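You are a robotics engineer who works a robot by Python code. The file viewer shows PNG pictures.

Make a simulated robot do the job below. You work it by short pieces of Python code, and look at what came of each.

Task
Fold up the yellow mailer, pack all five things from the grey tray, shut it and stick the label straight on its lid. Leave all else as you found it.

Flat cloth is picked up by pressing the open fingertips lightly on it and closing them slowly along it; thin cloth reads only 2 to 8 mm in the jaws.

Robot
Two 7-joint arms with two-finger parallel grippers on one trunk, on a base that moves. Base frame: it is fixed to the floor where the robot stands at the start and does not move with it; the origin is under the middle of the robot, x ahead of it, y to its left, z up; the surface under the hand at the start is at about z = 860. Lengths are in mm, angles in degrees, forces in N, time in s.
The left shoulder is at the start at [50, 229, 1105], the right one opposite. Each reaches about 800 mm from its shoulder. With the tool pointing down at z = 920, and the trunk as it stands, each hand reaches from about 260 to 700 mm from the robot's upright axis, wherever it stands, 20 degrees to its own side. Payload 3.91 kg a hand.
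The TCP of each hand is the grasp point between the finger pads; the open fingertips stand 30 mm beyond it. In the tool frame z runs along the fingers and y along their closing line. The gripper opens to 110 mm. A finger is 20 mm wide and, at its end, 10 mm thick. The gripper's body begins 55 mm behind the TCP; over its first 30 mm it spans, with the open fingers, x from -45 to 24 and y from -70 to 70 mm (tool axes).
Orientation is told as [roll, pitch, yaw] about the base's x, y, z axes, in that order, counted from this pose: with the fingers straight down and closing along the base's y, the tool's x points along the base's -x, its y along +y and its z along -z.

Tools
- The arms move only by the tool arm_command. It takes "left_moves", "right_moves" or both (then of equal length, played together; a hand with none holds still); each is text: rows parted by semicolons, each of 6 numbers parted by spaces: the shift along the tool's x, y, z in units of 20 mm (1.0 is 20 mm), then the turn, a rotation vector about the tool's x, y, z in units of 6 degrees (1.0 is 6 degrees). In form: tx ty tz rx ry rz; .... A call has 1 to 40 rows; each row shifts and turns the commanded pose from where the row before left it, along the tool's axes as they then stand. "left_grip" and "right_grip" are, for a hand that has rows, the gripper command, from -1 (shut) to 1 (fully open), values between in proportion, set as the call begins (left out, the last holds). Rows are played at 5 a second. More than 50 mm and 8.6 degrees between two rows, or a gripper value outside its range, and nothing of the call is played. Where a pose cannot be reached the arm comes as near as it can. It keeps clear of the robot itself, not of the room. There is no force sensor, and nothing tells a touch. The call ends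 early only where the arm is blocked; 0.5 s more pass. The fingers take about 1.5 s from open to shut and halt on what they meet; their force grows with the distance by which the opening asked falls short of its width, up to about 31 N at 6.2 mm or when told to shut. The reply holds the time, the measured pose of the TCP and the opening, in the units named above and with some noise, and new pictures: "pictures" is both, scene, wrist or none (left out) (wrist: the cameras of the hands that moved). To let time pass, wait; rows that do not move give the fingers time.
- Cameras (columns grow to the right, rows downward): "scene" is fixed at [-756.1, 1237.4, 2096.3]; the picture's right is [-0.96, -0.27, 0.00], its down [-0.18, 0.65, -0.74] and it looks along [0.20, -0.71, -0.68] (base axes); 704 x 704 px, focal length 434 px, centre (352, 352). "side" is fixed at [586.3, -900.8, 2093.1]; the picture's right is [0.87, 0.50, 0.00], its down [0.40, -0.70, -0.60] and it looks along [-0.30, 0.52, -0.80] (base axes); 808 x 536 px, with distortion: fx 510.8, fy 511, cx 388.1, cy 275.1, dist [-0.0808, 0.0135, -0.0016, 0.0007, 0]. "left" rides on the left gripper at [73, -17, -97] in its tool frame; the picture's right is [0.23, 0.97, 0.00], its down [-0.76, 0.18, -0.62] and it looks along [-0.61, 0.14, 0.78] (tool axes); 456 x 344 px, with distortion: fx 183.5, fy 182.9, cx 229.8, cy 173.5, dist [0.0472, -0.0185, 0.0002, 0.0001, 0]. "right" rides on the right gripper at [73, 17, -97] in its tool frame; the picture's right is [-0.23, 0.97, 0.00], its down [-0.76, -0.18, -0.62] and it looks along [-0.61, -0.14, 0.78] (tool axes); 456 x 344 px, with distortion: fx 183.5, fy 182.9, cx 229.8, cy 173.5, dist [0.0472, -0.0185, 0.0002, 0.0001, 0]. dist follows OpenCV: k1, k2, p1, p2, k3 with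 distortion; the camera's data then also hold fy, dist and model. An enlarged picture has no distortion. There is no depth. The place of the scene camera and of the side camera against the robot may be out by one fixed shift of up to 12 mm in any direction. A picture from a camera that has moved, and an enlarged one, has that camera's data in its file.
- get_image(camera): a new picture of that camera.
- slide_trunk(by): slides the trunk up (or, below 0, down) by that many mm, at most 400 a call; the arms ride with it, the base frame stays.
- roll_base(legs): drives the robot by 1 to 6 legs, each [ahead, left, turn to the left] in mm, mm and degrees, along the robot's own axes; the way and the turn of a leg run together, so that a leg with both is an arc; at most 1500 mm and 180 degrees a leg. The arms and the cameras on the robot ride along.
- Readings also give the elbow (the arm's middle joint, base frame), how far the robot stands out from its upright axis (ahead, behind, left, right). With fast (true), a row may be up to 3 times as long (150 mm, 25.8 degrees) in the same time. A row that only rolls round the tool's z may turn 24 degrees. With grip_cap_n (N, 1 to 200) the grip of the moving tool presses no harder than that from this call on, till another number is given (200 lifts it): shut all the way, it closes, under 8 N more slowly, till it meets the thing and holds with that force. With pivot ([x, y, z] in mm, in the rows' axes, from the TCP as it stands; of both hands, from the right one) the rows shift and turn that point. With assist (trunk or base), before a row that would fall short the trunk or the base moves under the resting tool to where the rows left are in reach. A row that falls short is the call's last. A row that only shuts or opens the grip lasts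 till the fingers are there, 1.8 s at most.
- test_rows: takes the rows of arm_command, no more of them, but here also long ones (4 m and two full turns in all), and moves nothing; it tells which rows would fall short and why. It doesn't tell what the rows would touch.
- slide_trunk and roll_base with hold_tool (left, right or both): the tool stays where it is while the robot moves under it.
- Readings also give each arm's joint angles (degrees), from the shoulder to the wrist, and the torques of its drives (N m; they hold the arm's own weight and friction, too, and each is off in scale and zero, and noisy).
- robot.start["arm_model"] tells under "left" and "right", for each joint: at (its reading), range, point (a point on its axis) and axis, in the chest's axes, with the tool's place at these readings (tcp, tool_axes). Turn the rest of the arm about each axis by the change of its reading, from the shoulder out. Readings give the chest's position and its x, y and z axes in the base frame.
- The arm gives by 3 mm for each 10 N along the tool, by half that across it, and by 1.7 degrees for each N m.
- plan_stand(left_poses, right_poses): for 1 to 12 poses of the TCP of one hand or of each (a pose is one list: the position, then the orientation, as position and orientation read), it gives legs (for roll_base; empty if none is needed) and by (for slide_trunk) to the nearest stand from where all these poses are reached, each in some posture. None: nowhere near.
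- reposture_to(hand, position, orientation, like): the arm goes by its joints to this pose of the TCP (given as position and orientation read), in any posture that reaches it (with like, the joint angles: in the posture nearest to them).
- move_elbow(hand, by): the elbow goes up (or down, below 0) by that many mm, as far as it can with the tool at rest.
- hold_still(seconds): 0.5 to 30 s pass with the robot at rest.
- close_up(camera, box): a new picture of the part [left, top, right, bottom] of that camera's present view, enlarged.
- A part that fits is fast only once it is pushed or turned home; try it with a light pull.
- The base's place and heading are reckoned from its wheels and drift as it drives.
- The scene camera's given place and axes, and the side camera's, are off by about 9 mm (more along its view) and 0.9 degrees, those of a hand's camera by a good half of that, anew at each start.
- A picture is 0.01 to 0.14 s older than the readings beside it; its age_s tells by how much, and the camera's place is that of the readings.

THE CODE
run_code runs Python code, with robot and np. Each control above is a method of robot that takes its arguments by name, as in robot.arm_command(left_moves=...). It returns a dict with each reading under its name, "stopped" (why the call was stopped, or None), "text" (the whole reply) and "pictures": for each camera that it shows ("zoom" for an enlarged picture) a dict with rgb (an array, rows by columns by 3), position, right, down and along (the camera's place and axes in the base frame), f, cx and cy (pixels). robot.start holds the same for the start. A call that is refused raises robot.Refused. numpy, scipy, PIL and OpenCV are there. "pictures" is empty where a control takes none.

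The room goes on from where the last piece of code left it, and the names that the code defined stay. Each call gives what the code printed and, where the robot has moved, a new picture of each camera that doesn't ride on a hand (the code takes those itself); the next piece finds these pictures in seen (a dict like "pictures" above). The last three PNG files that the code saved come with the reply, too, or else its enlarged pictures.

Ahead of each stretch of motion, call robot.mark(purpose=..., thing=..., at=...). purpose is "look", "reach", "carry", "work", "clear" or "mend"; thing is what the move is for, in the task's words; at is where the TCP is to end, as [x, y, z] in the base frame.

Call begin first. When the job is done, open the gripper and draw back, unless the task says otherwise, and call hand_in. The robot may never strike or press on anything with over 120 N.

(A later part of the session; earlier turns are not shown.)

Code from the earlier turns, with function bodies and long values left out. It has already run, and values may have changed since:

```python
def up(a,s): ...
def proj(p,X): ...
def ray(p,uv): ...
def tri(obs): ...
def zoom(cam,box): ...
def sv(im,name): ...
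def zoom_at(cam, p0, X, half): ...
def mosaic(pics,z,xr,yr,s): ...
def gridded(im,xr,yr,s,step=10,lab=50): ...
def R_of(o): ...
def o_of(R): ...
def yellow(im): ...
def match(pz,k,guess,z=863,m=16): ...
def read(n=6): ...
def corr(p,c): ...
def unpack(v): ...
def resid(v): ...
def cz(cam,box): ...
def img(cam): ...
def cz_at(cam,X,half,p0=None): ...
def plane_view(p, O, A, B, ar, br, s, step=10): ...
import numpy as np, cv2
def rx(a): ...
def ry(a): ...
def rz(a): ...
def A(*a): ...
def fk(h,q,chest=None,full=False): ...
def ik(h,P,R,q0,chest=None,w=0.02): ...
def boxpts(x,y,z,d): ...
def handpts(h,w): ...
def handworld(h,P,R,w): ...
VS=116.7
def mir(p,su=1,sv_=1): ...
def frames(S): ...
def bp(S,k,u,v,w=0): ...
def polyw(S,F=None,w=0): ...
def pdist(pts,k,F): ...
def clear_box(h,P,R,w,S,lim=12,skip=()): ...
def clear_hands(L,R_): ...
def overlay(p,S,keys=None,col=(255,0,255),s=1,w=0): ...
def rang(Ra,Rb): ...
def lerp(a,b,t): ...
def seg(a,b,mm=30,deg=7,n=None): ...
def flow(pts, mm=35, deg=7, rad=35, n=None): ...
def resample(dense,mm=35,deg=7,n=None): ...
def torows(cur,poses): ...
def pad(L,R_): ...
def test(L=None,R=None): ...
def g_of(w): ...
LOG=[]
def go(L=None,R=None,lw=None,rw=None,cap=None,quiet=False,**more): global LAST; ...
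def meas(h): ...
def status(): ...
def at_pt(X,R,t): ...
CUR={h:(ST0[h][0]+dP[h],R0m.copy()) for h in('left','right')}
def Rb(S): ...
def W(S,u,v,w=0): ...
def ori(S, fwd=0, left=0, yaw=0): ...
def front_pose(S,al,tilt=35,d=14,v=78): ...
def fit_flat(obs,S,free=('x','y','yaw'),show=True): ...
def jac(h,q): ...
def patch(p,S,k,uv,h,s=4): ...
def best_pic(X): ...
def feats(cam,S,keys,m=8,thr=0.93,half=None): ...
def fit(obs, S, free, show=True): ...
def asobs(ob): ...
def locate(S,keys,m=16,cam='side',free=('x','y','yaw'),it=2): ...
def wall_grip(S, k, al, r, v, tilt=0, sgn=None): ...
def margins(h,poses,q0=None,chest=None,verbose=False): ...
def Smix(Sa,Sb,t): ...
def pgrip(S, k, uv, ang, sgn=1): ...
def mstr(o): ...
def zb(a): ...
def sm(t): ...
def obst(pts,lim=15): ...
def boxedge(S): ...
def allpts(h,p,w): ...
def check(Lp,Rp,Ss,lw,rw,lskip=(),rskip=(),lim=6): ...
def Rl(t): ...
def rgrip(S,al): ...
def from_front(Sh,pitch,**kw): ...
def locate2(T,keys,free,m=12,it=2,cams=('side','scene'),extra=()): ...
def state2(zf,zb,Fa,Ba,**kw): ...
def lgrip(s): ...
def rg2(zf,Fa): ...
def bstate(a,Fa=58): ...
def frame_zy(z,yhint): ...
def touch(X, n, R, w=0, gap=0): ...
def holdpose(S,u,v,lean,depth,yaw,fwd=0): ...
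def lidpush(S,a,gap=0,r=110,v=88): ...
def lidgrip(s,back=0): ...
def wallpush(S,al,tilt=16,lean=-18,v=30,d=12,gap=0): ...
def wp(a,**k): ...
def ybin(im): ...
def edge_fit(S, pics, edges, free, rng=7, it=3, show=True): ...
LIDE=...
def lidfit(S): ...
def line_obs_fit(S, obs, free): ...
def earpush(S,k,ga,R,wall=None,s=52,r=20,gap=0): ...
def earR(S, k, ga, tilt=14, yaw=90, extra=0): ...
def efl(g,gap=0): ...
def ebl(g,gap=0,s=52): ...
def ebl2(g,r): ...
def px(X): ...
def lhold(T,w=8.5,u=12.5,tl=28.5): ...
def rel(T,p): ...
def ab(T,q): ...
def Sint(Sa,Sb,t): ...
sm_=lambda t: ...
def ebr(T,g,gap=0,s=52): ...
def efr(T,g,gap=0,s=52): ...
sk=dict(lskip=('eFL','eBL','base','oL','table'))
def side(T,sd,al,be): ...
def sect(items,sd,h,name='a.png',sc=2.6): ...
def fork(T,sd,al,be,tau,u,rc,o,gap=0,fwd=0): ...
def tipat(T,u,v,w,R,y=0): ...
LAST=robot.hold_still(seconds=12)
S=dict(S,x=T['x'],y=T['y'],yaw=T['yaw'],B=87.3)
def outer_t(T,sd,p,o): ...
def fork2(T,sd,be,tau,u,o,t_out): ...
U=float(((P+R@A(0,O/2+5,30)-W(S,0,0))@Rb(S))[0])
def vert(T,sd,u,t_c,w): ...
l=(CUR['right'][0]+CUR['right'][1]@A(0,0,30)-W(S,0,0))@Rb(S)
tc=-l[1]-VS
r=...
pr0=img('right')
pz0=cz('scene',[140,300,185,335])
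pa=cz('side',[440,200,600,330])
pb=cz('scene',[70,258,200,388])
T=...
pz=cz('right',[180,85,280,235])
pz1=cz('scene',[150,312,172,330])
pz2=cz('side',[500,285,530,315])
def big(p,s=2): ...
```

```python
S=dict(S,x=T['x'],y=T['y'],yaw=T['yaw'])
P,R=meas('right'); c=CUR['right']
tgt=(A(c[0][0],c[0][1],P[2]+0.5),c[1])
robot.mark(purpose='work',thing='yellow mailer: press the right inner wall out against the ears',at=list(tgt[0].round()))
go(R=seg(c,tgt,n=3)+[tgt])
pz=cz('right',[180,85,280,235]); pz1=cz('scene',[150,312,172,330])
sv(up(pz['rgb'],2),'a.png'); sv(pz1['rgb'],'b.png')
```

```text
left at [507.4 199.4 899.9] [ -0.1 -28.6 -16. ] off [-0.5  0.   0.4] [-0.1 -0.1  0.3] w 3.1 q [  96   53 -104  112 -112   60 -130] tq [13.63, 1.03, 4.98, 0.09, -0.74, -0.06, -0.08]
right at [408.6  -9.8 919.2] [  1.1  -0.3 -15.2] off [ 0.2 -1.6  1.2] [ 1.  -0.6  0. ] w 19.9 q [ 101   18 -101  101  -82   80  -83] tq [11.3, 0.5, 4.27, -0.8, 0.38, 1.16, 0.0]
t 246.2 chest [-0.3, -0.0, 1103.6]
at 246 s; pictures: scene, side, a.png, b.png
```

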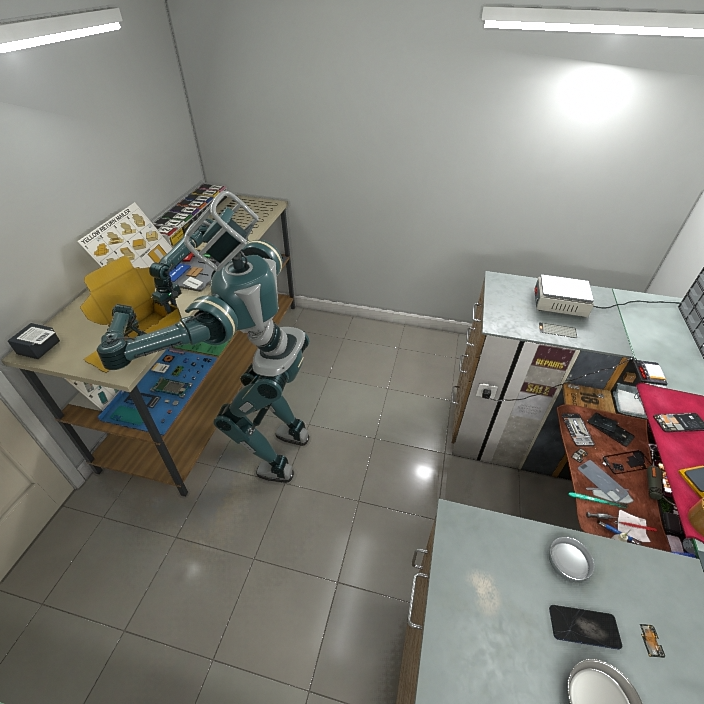

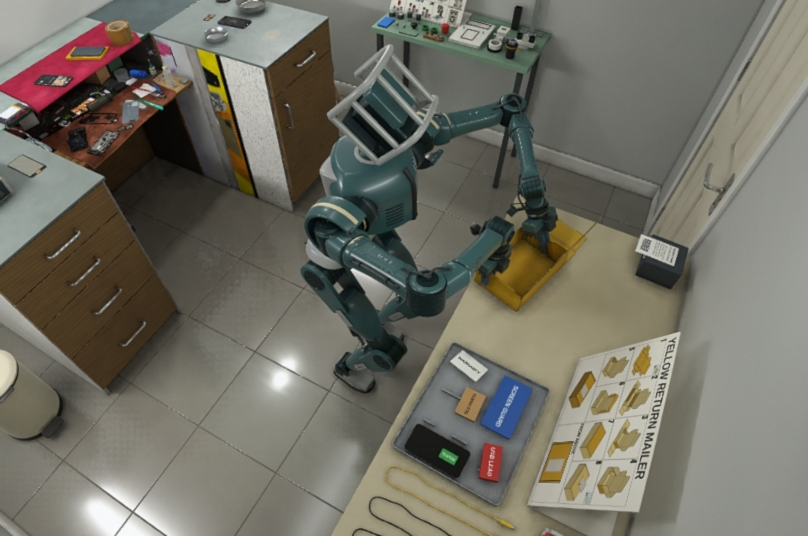

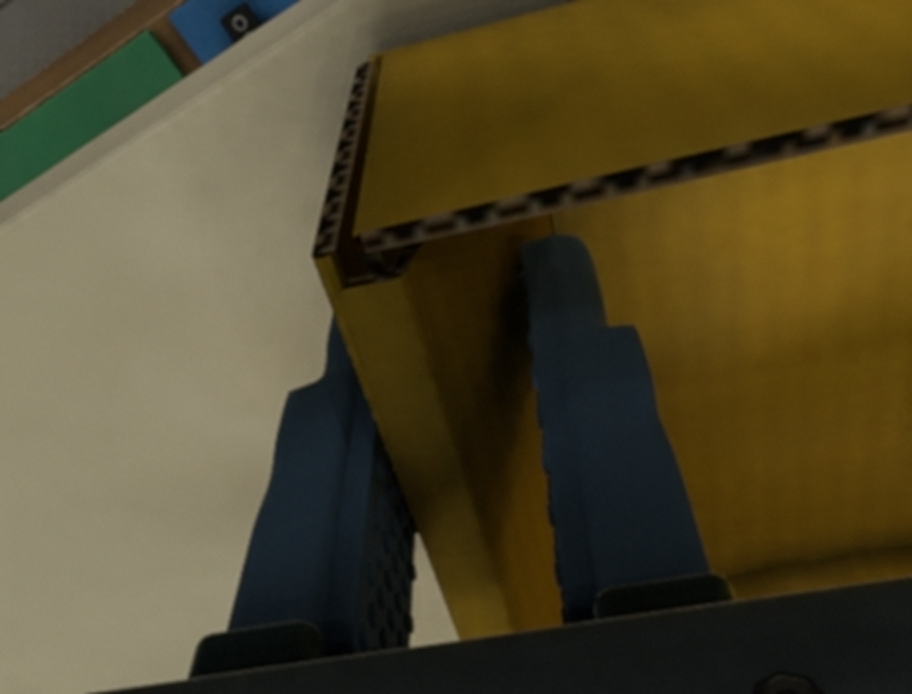

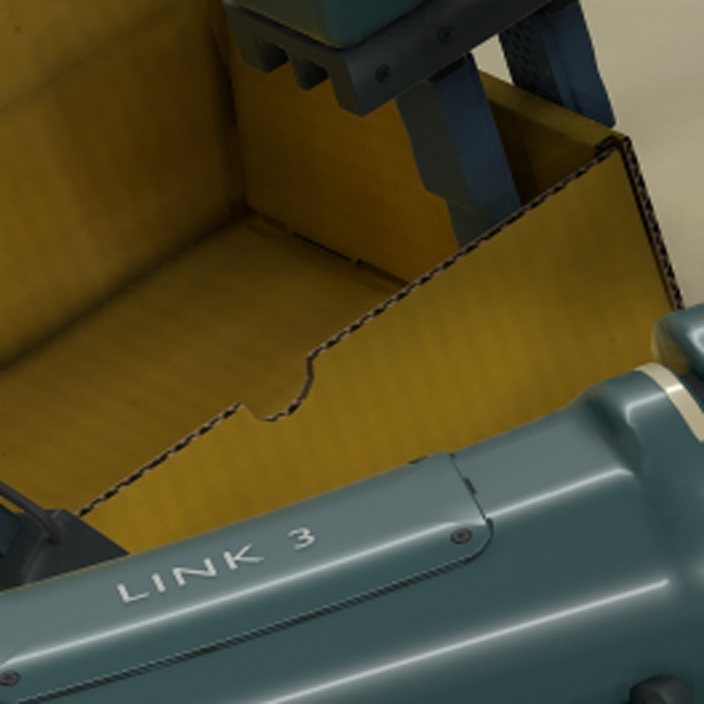

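```python
S=dict(S,x=S['x']+0.2,y=S['y']+1.5)
P,R=meas('right')
l=(np.array([P+R@A(0,y,30) for y in (9.95,-9.95)])-W(S,0,0))@Rb(S); print('inner t,w',-l[0,1]-VS,l[0,2],'outer',-l[1,1]-VS,l[1,2],'u',l[0,0])
def vert(T,sd,u,t_c,w,tau=0,fwd=0): return at_pt(W(T,u,sd*(VS+t_c),w),ori(T,fwd,-sd*tau,0),(0,0,30))
U=float(l[0,0]); tc=float(-l[:,1].mean()-VS)
robot.mark(purpose='mend',thing='yellow mailer: right inner wall, squeeze at its foot',at=list(vert(S,-1,U,-6,4,3)[0].round()))
go(R=[vert(S,-1,U,tc-2,26,0.5),vert(S,-1,U,tc-4,18,1.5),vert(S,-1,U,tc-5,10,2.5),vert(S,-1,U,tc-5,3.5,3)],rw=33)
pz=cz('right',[180,85,280,235]); pz1=cz('scene',[150,312,172,330])
sv(up(pz['rgb'],2),'a.png'); sv(pz1['rgb'],'b.png')
```

```text
inner t,w -14.42699895918551 27.296951726639346 outer 5.469268020267549 26.91492785964601 u -41.83484223414986
left at [507.6 199.7 899.9] [  0.  -28.5 -15.9] off [-0.3  0.3  0.4] [ 0.  -0.   0.4] w 3.0 q [  95   53 -104  112 -113   60 -130] tq [13.59, 0.72, 5.04, 0.65, -0.54, -0.24, -0.03]
right at [409.1  -6.9 897.6] [  3.4  -0.1 -15.3] off [-0.7 -0.9  2. ] [ 0.4 -0.2  0. ] w 33.1 q [  98   18 -103  102  -85   75  -82] tq [10.67, 1.01, 4.17, -0.49, -0.02, 0.51, 0.05]
t 247.5 chest [-0.1, -0.5, 1105.6]
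at 248 s; pictures: scene, side, a.png, b.png
```

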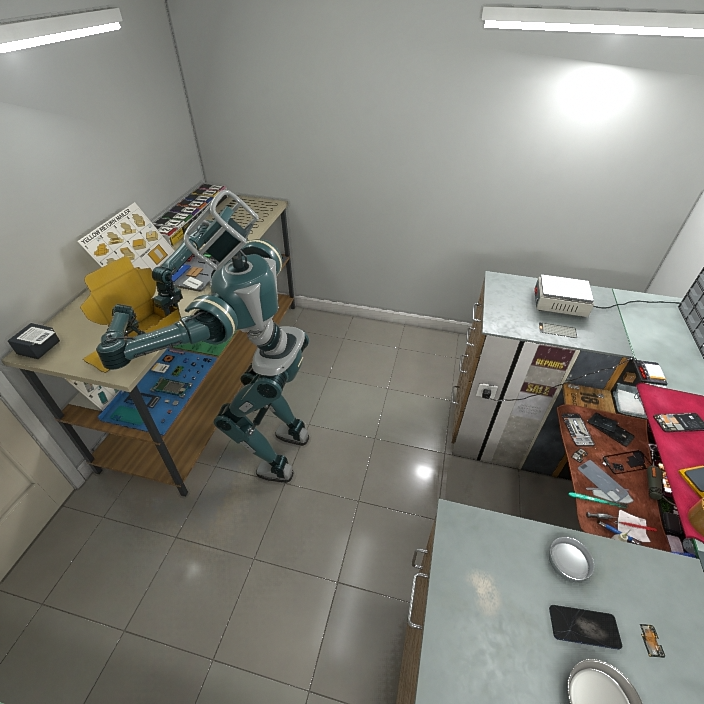

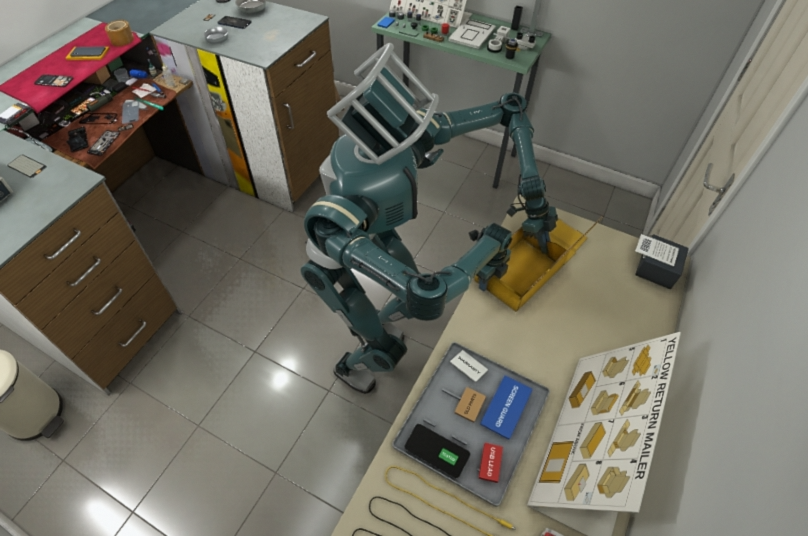

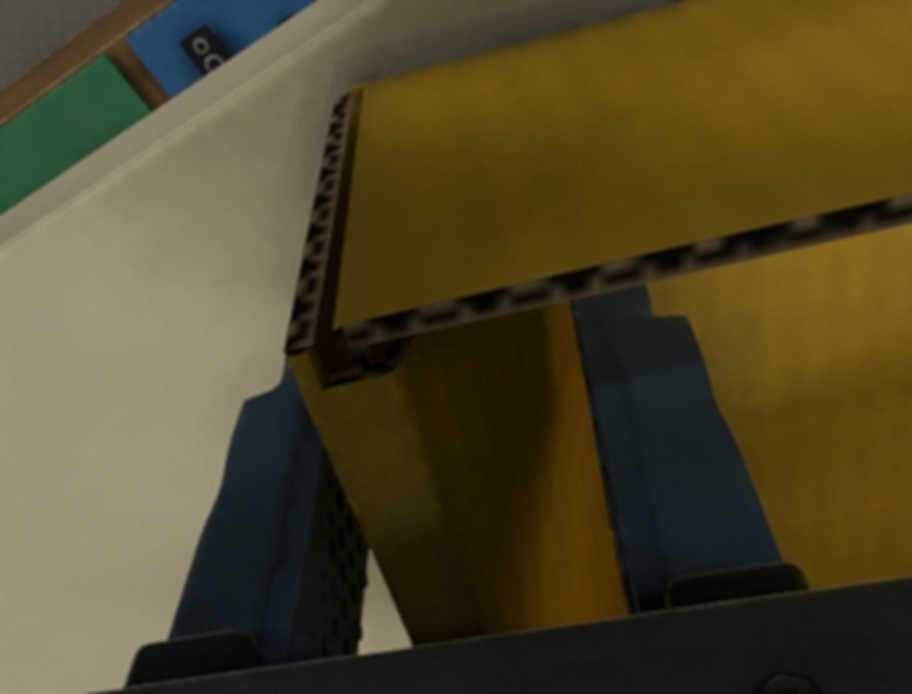

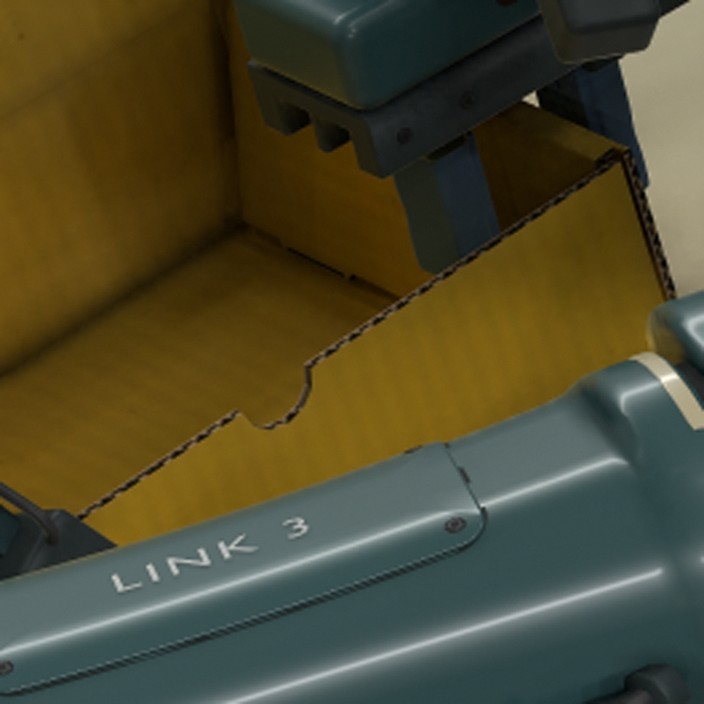

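```python
robot.mark(purpose='work',thing='yellow mailer: press the right inner wall out against the ears',at=list(vert(S,-1,U,-5,4,3)[0].round()))
go(R=[vert(S,-1,U,-8,3.5,3),vert(S,-1,U,-6.5,3.5,3),vert(S,-1,U,-5.5,3.5,3),vert(S,-1,U,-5,3.5,3),vert(S,-1,U,-5,3.5,3)],rw=0)
pz=cz('right',[180,85,280,235]); pz1=cz('scene',[150,312,172,330])
sv(up(pz['rgb'],2),'a.png'); sv(pz1['rgb'],'b.png'); sv(cz('side',[465,255,535,320])['rgb'],'c.png')
```

```text
left at [507.5 199.7 900. ] [  0.  -28.5 -15.9] off [-0.4  0.3  0.5] [ 0.  -0.   0.4] w 3.0 q [  95   53 -104  112 -113   60 -130] tq [14.05, -0.43, 4.72, 1.16, -0.42, -0.12, 0.09]
right at [408.2 -11.8 898.2] [  2.5   0.2 -15.5] off [-0.4 -1.5  2.6] [-0.4  0.3 -0.2] w 11.2 q [  98   18 -103  102  -84   76  -82] tq [11.35, 0.01, 4.39, -0.43, 0.17, 0.18, -0.03]
t 248.6 chest [-0.0, -0.4, 1105.3]
at 249 s; pictures: scene, side, a.png, b.png, c.png
```

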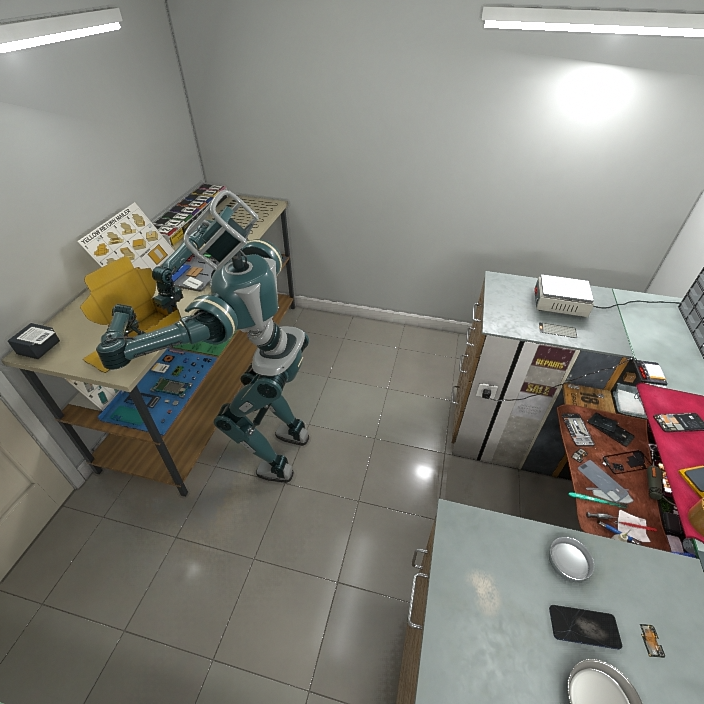

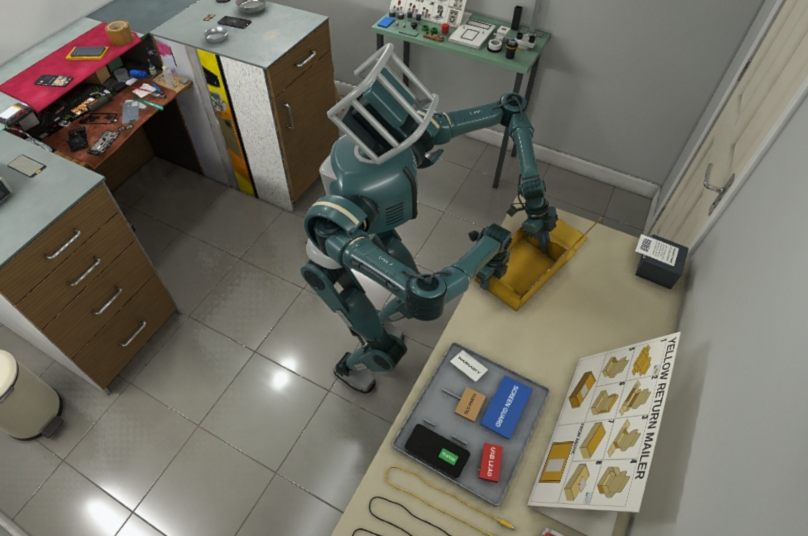

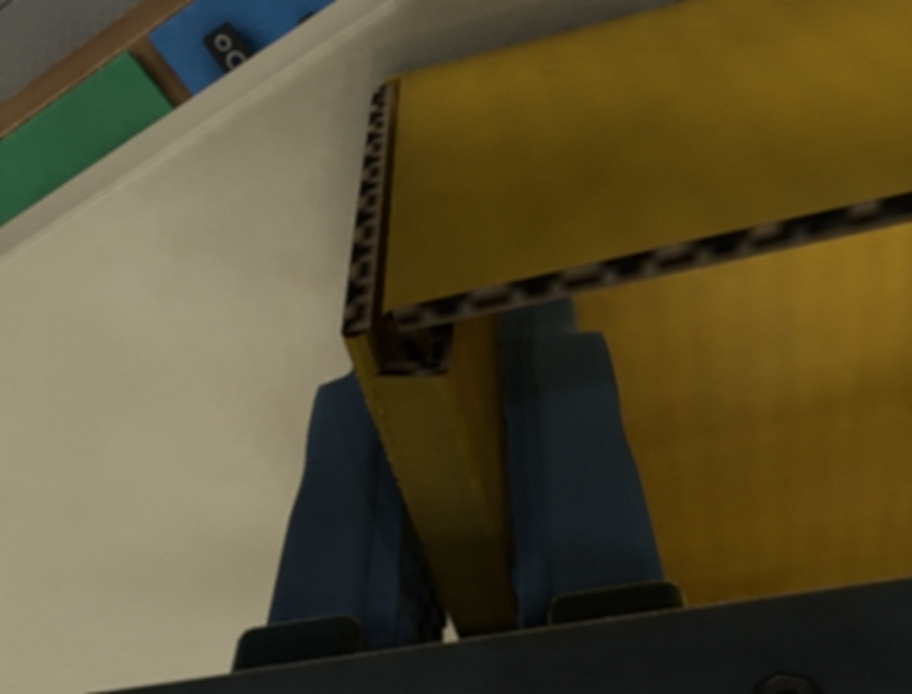

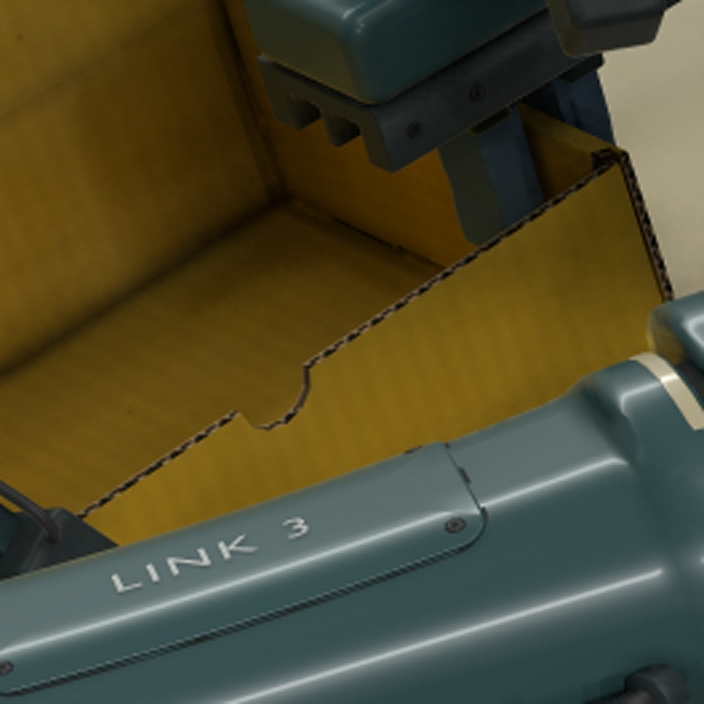

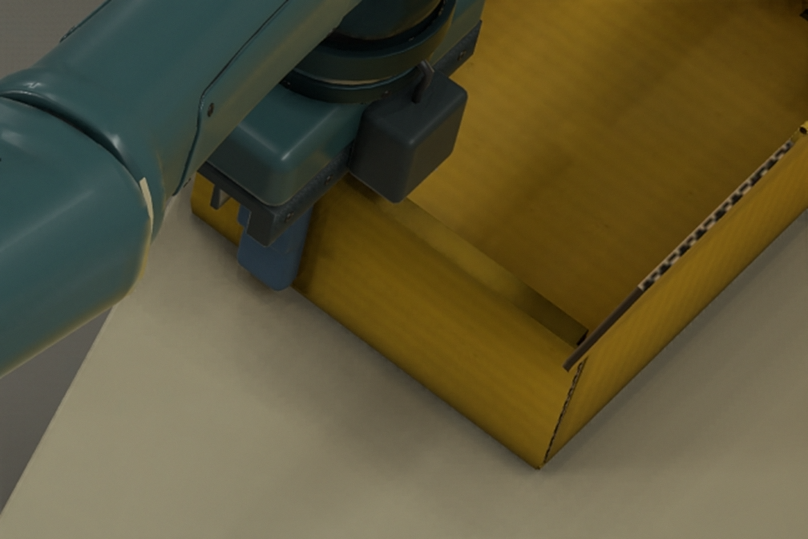

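```python
pzr=cz('right',[200,90,270,150])
def xsec(p,T,sd,u,tr=(-22,12),wr=(50,80),s=22):
    return plane_view(p,W(T,u,sd*VS,0),Rb(T)@A(0,sd,0),A(0,0,-1),tr,(-wr[1],-wr[0]),s,step=5)
sv(np.hstack([xsec(pzr,S,-1,-73.5),xsec(pzr,S,-1,-78)]),'a.png')
ps=cz('scene',[152,316,172,332]); 
im=plane_view(ps,W(S,0,-108.5,0),Rb(S)@A(-1,0,0),A(0,0,-1),(-80,0),(-20,12),12,step=5)
im2=np.clip((im.astype(float)-10)*2.2,0,255).astype(np.uint8); sv(np.vstack([im,im2]),'b.png')
sv(up(pzr['rgb'],2),'c.png')
```

```text
at 249 s; pictures: a.png, b.png, c.png
```

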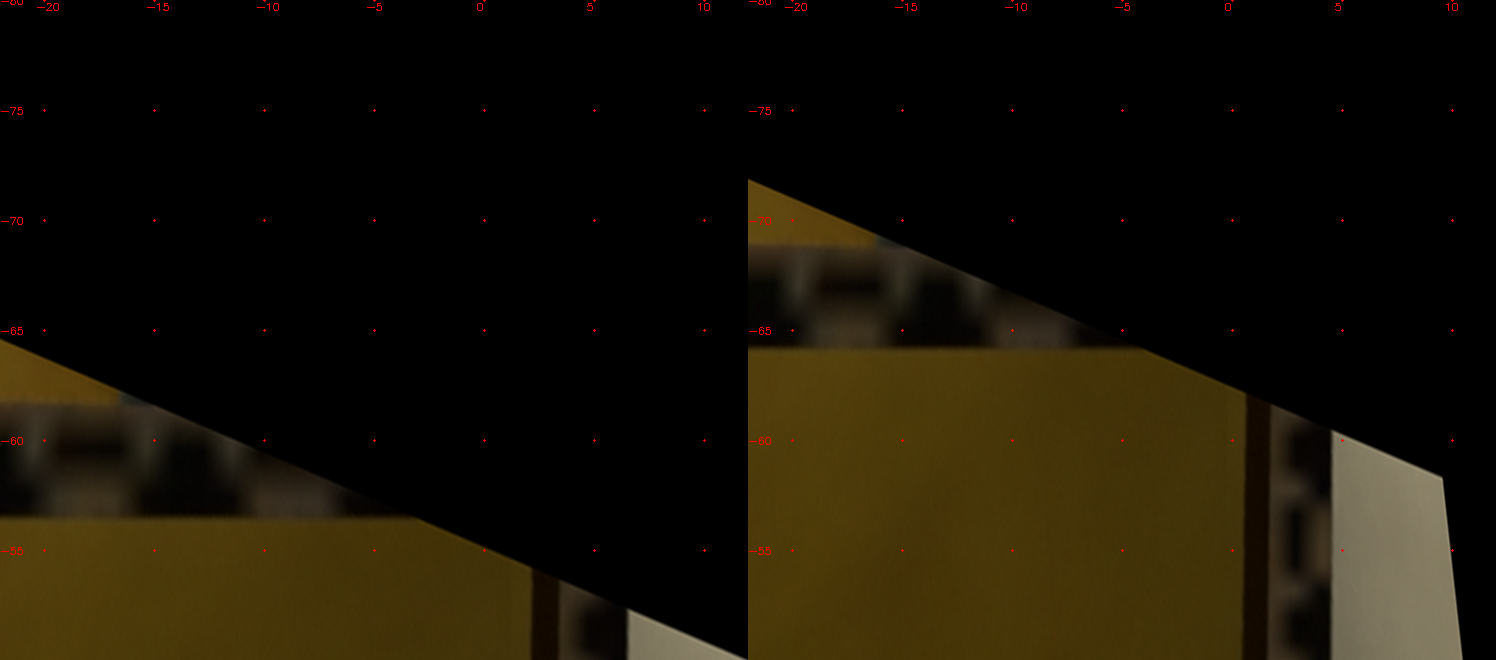

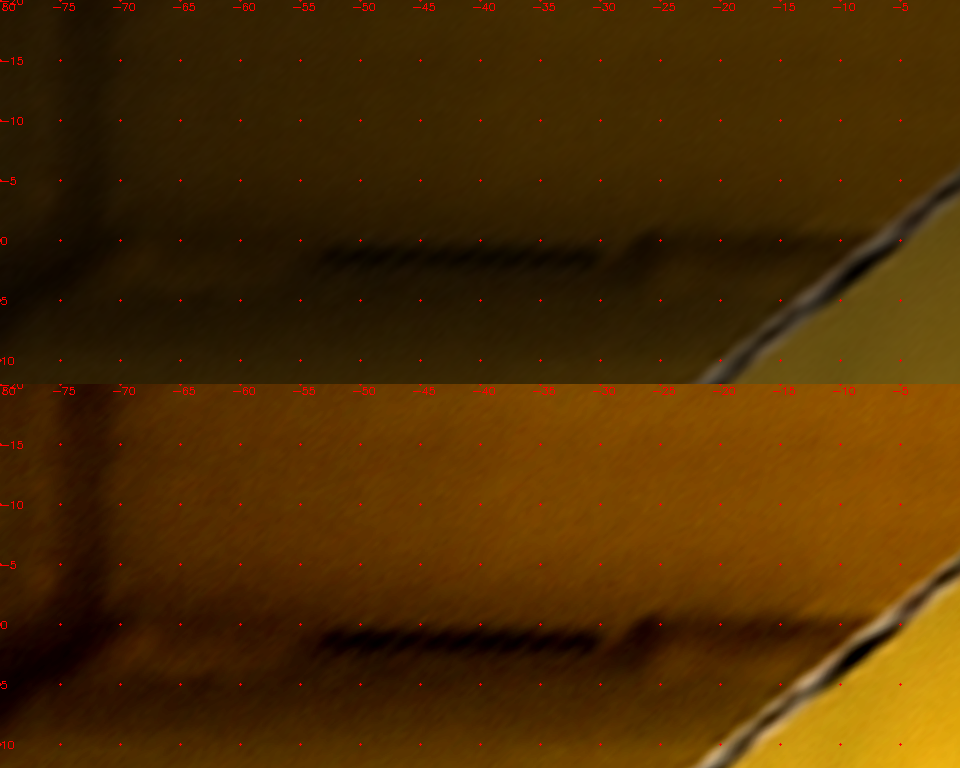

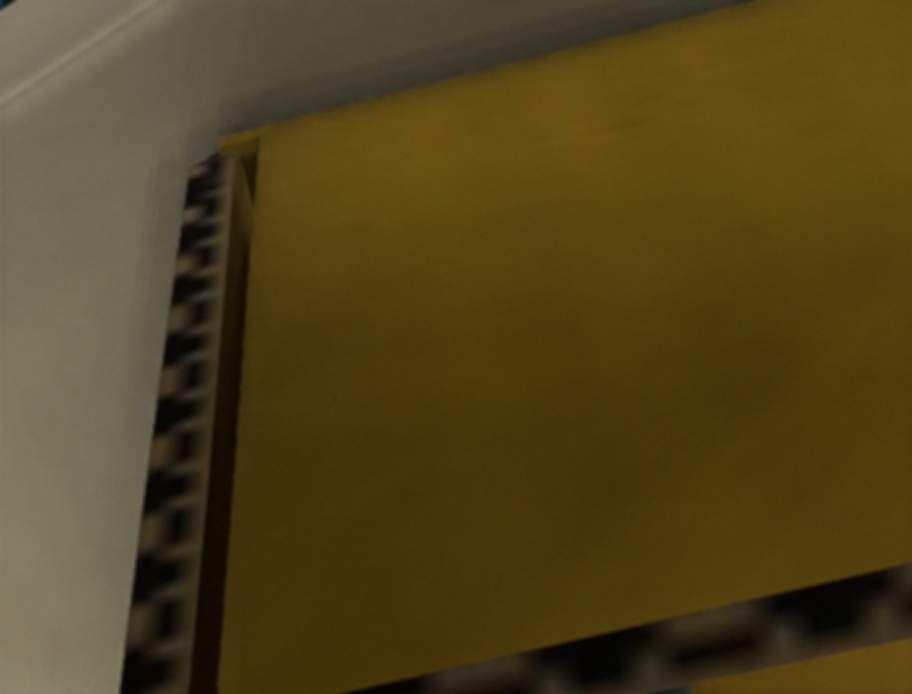

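```python
P,R=meas('right'); l=(P+R@A(0,-5.6,30)-W(S,0,0))@Rb(S); print('outer pad t',-l[1]-VS,l[2])
tgt=vert(S,-1,U,-3.6,3.5,-0.3)
robot.mark(purpose='work',thing='yellow mailer: press the right inner wall out against the ears',at=list(tgt[0].round()))
go(R=seg(CUR['right'],tgt,n=3))
def tabview(T,sd,name='b.png',cam='scene',ur=(-80,80)):
    ps=cz_at(cam,W(T,np.mean(ur),sd*108,5),max(10,abs(ur[1]-ur[0])/6.0)) if False else None
    uv=proj(img(cam),np.array([W(T,u,sd*108,w) for u in ur for w in (-12,25)])); lo=uv.min(0)-2; hi=uv.max(0)+2
    ps=cz(cam,[int(lo[0]),int(lo[1]),int(hi[0])+1,int(hi[1])+1])
    im=plane_view(ps,W(T,0,sd*109.5,0),Rb(T)@A(sd,0,0),A(0,0,-1),tuple(sorted((sd*ur[0],sd*ur[1]))),(-20,12),900/abs(ur[1]-ur[0]),step=10)
    return np.clip((im.astype(float)-10)*2.2,0,255).astype(np.uint8)
sv(tabview(S,-1,ur=(0,80)),'b.png'); sv(up(cz('right',[180,115,280,235])['rgb'],2),'a.png')
```

```text
outer pad t 2.4177850703357535 5.88446886777558
left at [507.4 199.7 899.8] [  0.  -28.5 -15.9] off [-0.5  0.3  0.3] [ 0.  -0.   0.4] w 3.0 q [  95   53 -104  112 -113   60 -130] tq [13.85, 0.24, 5.13, 1.12, -0.55, -0.33, 0.03]
right at [408.2 -12.2 898. ] [ -0.1   0.2 -15.5] off [-0.5 -2.2  2.4] [ 0.2  0.1 -0.2] w 8.8 q [  99   17 -103  101  -84   78  -82] tq [11.85, -0.55, 4.65, -1.1, -0.03, 0.27, -0.2]
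t 249.5 chest [-0.2, -0.5, 1105.3]
at 250 s; pictures: scene, side, b.png, a.png
```

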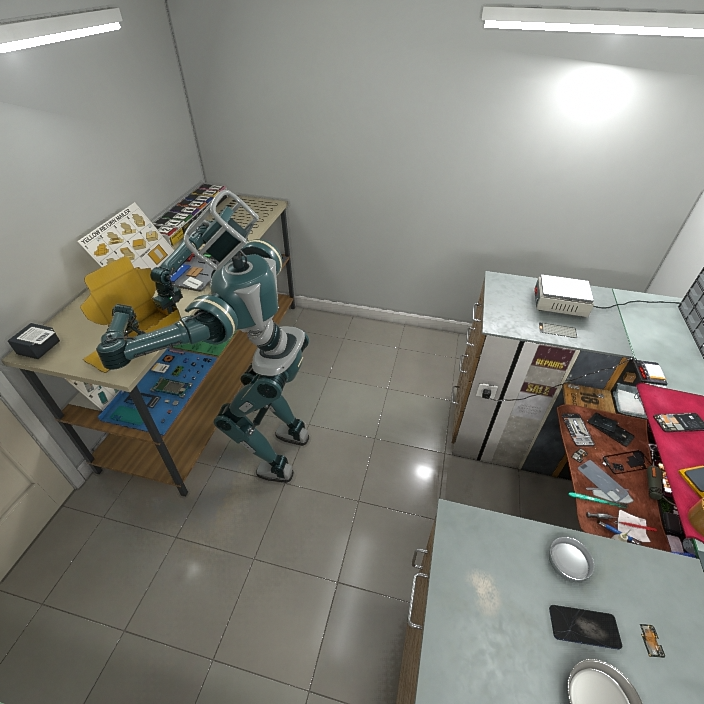

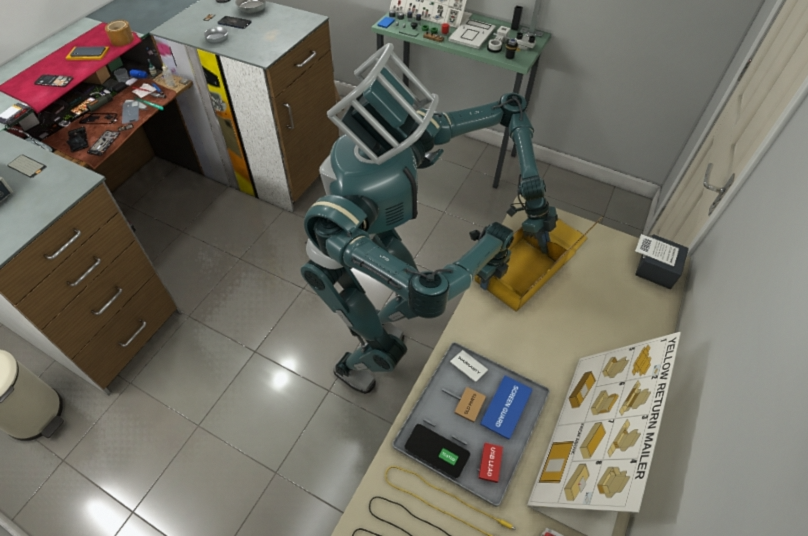

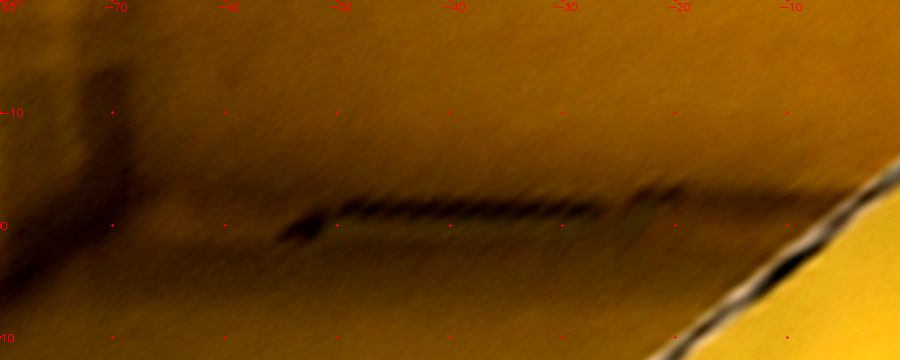

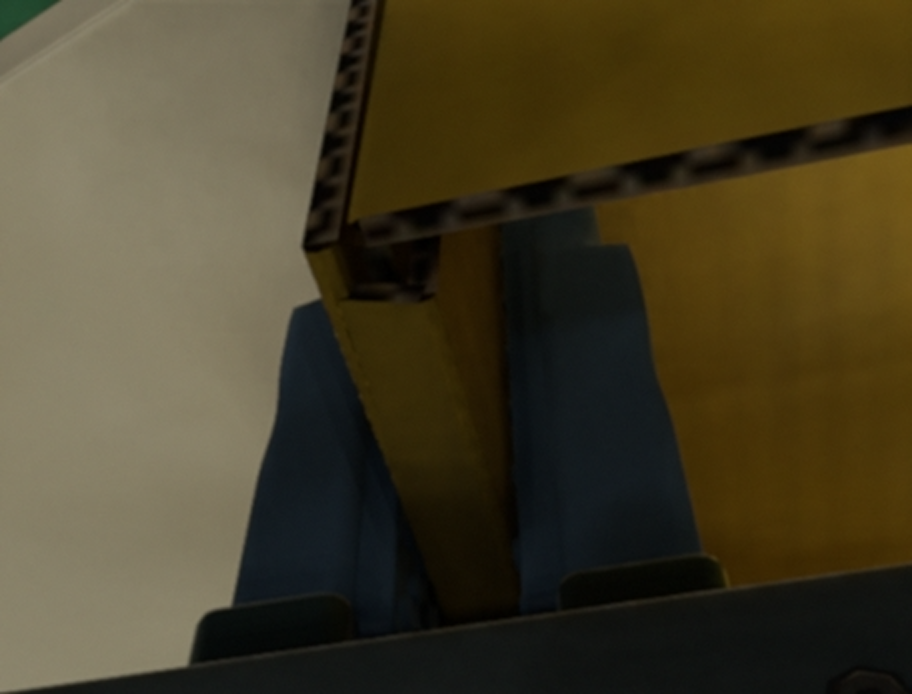

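```python
tgt=vert(S,-1,U,-3.6,-3,-0.3)
robot.mark(purpose='work',thing='yellow mailer: press the right inner wall down into its slots',at=list(tgt[0].round()))
go(R=seg(CUR['right'],tgt,n=3),rw=0,cap=6)
sv(tabview(S,-1,ur=(0,80)),'b.png'); sv(up(cz('right',[180,115,280,235])['rgb'],2),'a.png')
```

```text
left at [507.4 199.7 899.9] [  0.  -28.5 -15.9] off [-0.5  0.3  0.4] [ 0.  -0.   0.4] w 3.0 q [  95   53 -104  112 -113   60 -130] tq [13.97, 0.34, 5.02, 1.48, -0.38, -0.34, -0.01]
right at [408.3 -11.  893.6] [  0.1   0.  -15.3] off [-0.4 -1.   4.5] [ 0.4 -0.1  0. ] w 9.8 q [  98   17 -103  101  -84   78  -82] tq [9.04, -0.77, 3.35, -0.73, -0.11, -0.03, -0.05]
t 251.0 chest [-0.4, -0.6, 1105.2]
at 251 s; pictures: scene, side, b.png, a.png
```

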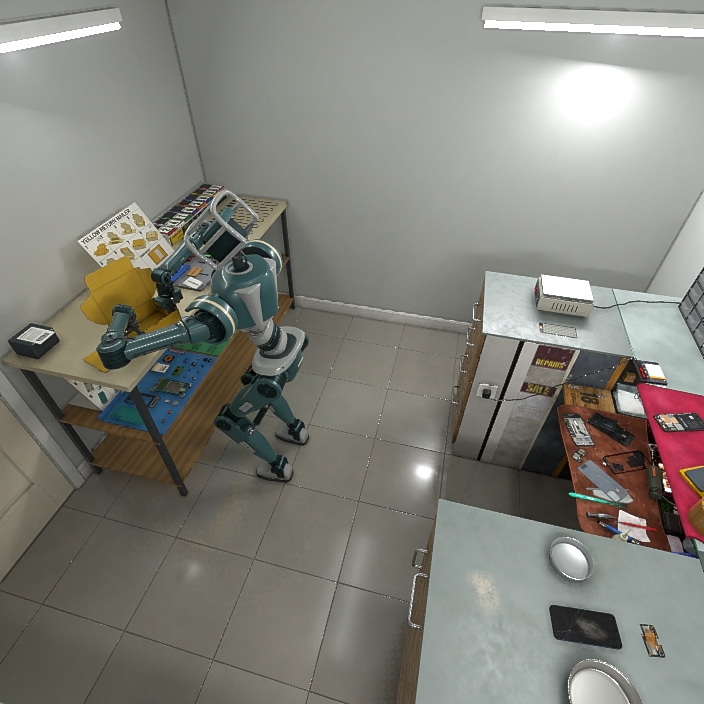

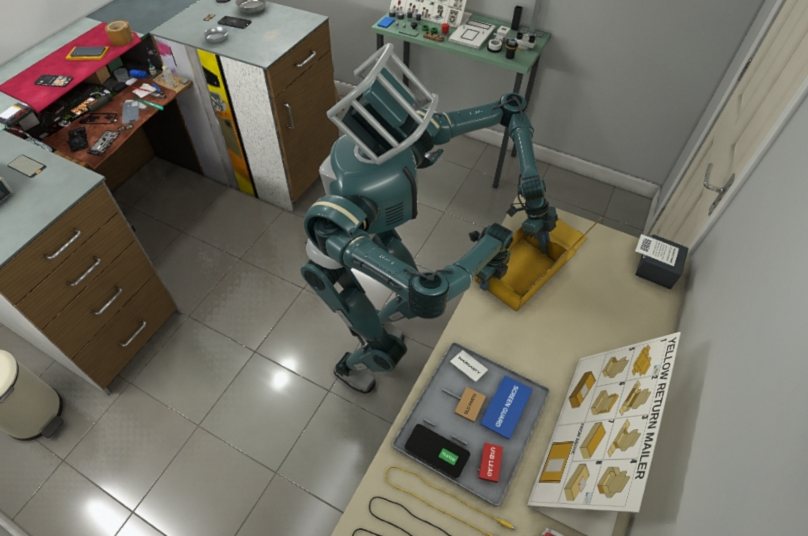

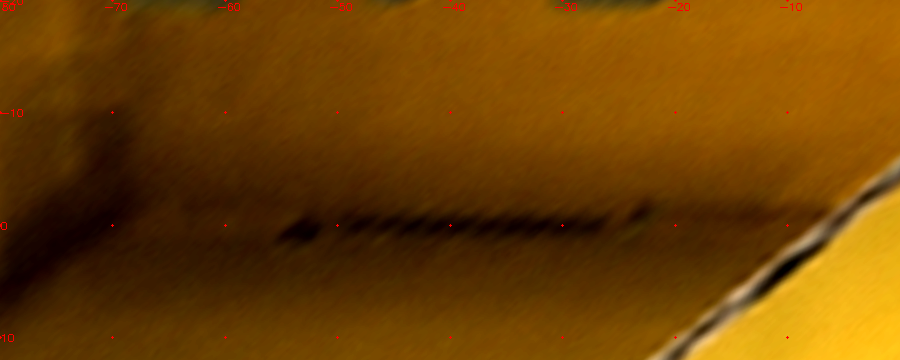

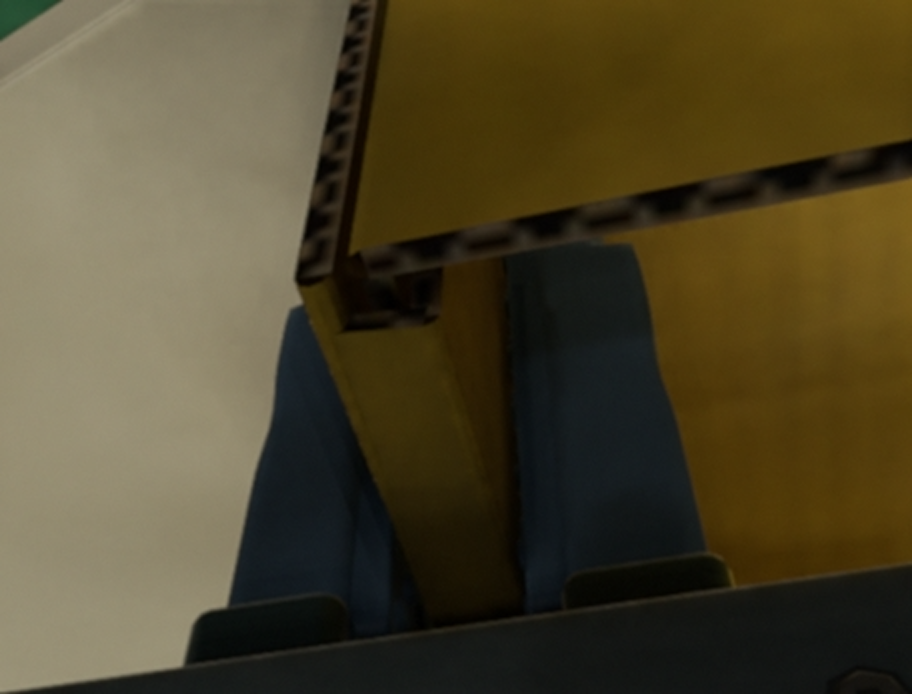

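```python
for c,r in LOG[-5:]:
    print([k for k in r.keys()][-8:], [l for l in r['text'].split('\n') if not any(l.startswith(x) for x in ('left_','right_','clock','chest','stands','robot x','trunk','right joints','left joints'))])
print(LAST['text'])
pzr=cz('right',[205,140,250,185]); sv(up(pzr['rgb'],2),'a.png')
sv(cz('side',[505,285,530,305])['rgb'],'b.png')
```

```text
['right_joint torques', 'right_elbow', "right joints allow a turn about the tool's z of", 'trunk travel left (down, up)', 'robot x, y, heading', 'stands out', 'chest position', 'chest axes'] []
['right_joint torques', 'right_elbow', "right joints allow a turn about the tool's z of", 'trunk travel left (down, up)', 'robot x, y, heading', 'stands out', 'chest position', 'chest axes'] []
['right_joint torques', 'right_elbow', "right joints allow a turn about the tool's z of", 'trunk travel left (down, up)', 'robot x, y, heading', 'stands out', 'chest position', 'chest axes'] []
['right_joint torques', 'right_elbow', "right joints allow a turn about the tool's z of", 'trunk travel left (down, up)', 'robot x, y, heading', 'stands out', 'chest position', 'chest axes'] []
['right_joint torques', 'right_elbow', "right joints allow a turn about the tool's z of", 'trunk travel left (down, up)', 'robot x, y, heading', 'stands out', 'chest position', 'chest axes'] []
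clock: 251.0
left_position: [507.4, 199.7, 899.9]
left_orientation: [0.0, -28.5, -15.9]
left_width: 3.0
left_joint angles: [95.3, 53.3, -103.9, 112.3, -112.6, 60.0, -129.6]
left_joint torques: [13.97, 0.34, 5.02, 1.48, -0.38, -0.34, -0.01]
left_elbow: [247.8, 466.0, 1118.6]
right_position: [408.3, -11.0, 893.6]
right_orientation: [0.1, 0.0, -15.3]
right_width: 9.8
right_joint angles: [98.2, 16.9, -103.3, 100.8, -84.2, 77.8, -82.3]
right_joint torques: [9.04, -0.77, 3.35, -0.73, -0.11, -0.03, -0.05]
right_elbow: [347.7, -301.2, 1145.4]
right joints allow a turn about the tool's z of: [280.0, -90.0]
trunk travel left (down, up): [-325.0, 178.0]
robot x, y, heading: [4.4, 2.1, 0.1]
stands out: [532.0, 295.0, 532.0, 358.0]
chest position: [-0.4, -0.6, 1105.2]
chest axes: [[1.0, 0.0, 0.0006], [0.0, 1.0, 0.0001], [-0.0006, -0.0001, 1.0]]
at 251 s; pictures: a.png, b.png
```

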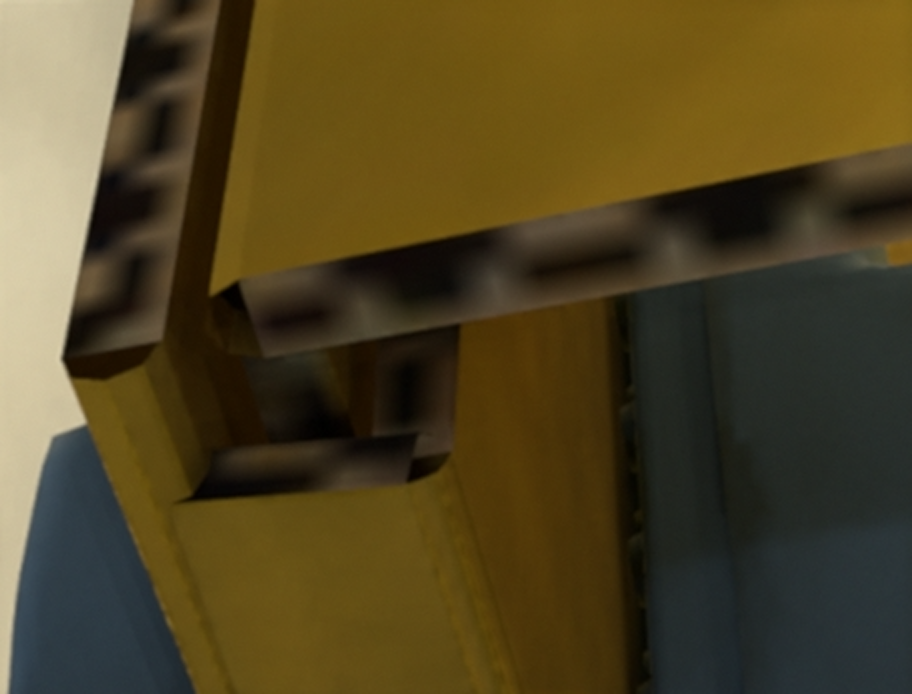

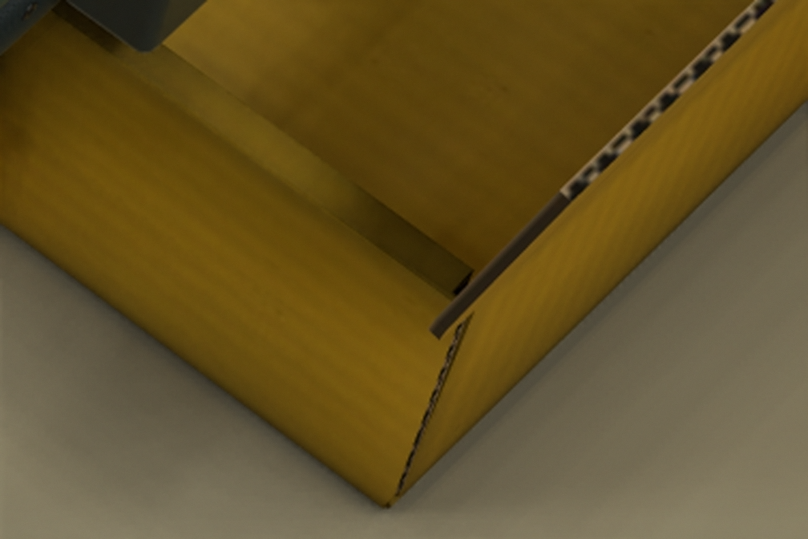

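```python
pr=img('right'); P,R=meas('right')
for px_ in (A(175,492)/2,A(795,405)/2):
    d=R.T@ray(pr,px_); o=R.T@(np.asarray(pr['position'])-P); print((o+d*(-55-o[2])/d[2]).round(1))
pa=vert(S,-1,2,-3.2,14,0,28)
path=[vert(S,-1,U+(2-U)*t,-3.2,4+10*min(1,t*1.5),0,28*t) for t in np.linspace(0,1,6)[1:]]
Tt=side(S,-1,90,180)
check(None,path,Tt,3,14,lim=4,**sk); r=test(R=path+[vert(S,-1,2,-3.2,-9,0,28)]); print(mstr(margins('right',path)))
```

```text
[ 20.  -55.8 -55. ]
[ 19.7  55.6 -55. ]
0 [('r', [('f-', 'oR', 2.3), ('f-', 'sR', 3.8), ('f+', 'iR', 2.7)], [])]
1 [('r', [('f-', 'oR', 2.3), ('f-', 'sR', 3.8), ('f+', 'iR', 2.7)], [])]
2 [('r', [('f-', 'oR', 2.3), ('f-', 'sR', 3.8), ('f+', 'iR', 2.7)], [])]
3 [('r', [('f-', 'oR', 2.3), ('f-', 'sR', 3.8), ('f+', 'iR', 2.7)], [])]
4 [('r', [('f-', 'oR', 2.3), ('f-', 'sR', 3.8), ('f+', 'iR', 2.7)], [])]
every row is in reach
0/j6:37 0/j6:37 0/j4:36 0/j4:35 0/j4:33 | [ 105.   12. -111.  110. -108.   80.  -63.]
at 251 s; pictures: scene, side
```

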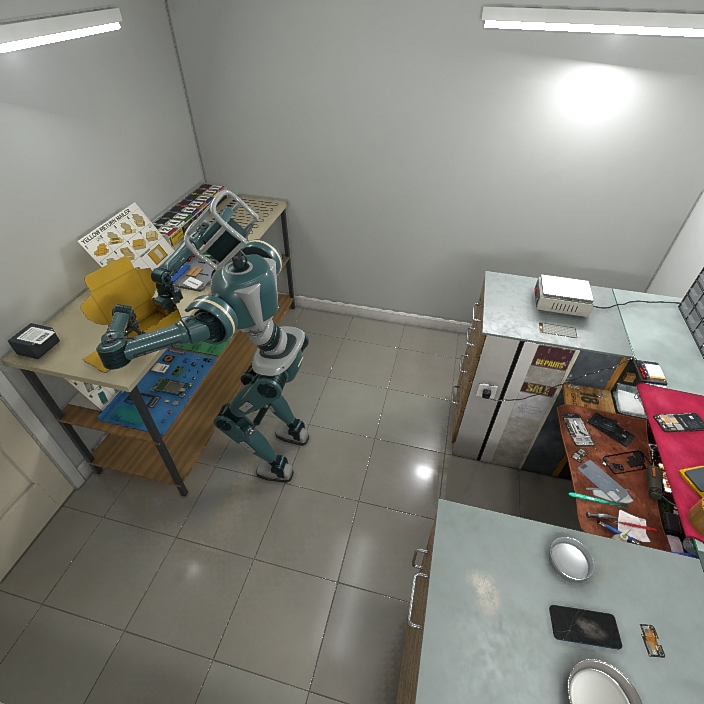

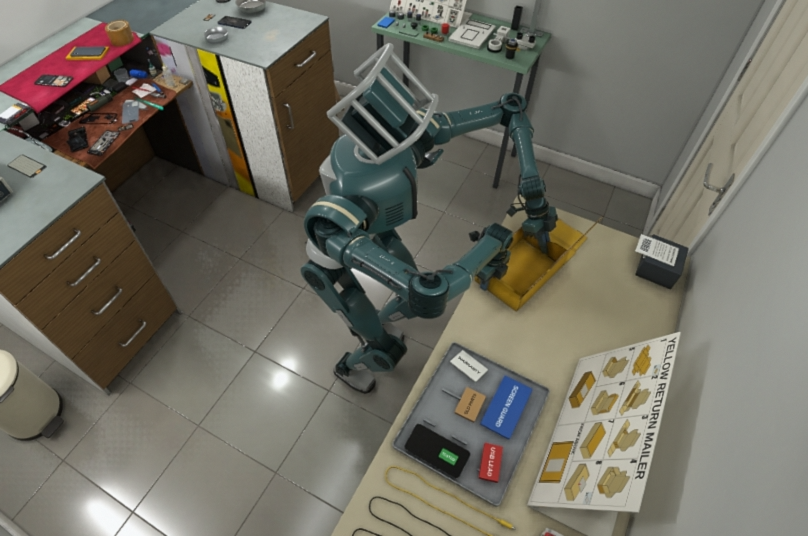

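```python
path=[vert(S,-1,U+(4-U)*t,-3.3,4+10*min(1,t*1.5),0,30*t) for t in np.linspace(0,1,6)[1:]]
pr_=vert(S,-1,4,-3.3,-8,0,30)
robot.mark(purpose='work',thing='yellow mailer: press the top of the right wall down until its tabs are home',at=list(vert(S,-1,4,-3.3,10,0,30)[0].round()))
go(R=path,rw=14,quiet=True)
im0=tabview(S,-1,ur=(0,80))
go(R=seg(path[-1],pr_,n=4),rw=0,cap=10)
sv(np.vstack([im0,tabview(S,-1,ur=(0,80))]),'b.png'); sv(up(img('right')['rgb'],2),'a.png'); sv(cz('scene',[140,300,185,335])['rgb'],'c.png')
P,R=meas('right'); print(((P+R@A(0,0,30)-W(S,0,0))@Rb(S)).round(1))
```

```text
left at [506.2 199.2 900. ] [  0.1 -28.5 -15.9] off [-1.7 -0.2  0.5] [ 0.1 -0.   0.5] w 2.8 q [  95   53 -104  112 -112   60 -130] tq [13.79, -0.21, 4.91, 2.26, 0.02, -0.53, 0.02]
right at [439.2 -20.4 895.6] [  0.4 -29.8 -15.9] off [ 0.9 -1.8 15.5] [ 0.4  0.1 -0.4] w 9.4 q [ 104   12 -112  110 -111   79  -62] tq [-0.52, -1.42, -2.28, 0.19, 1.34, -1.99, -0.09]
t 253.6 chest [-2.1, 0.5, 1106.8]
[   5.3 -114.9    7.5]
at 254 s; pictures: scene, side, b.png, a.png, c.png
```

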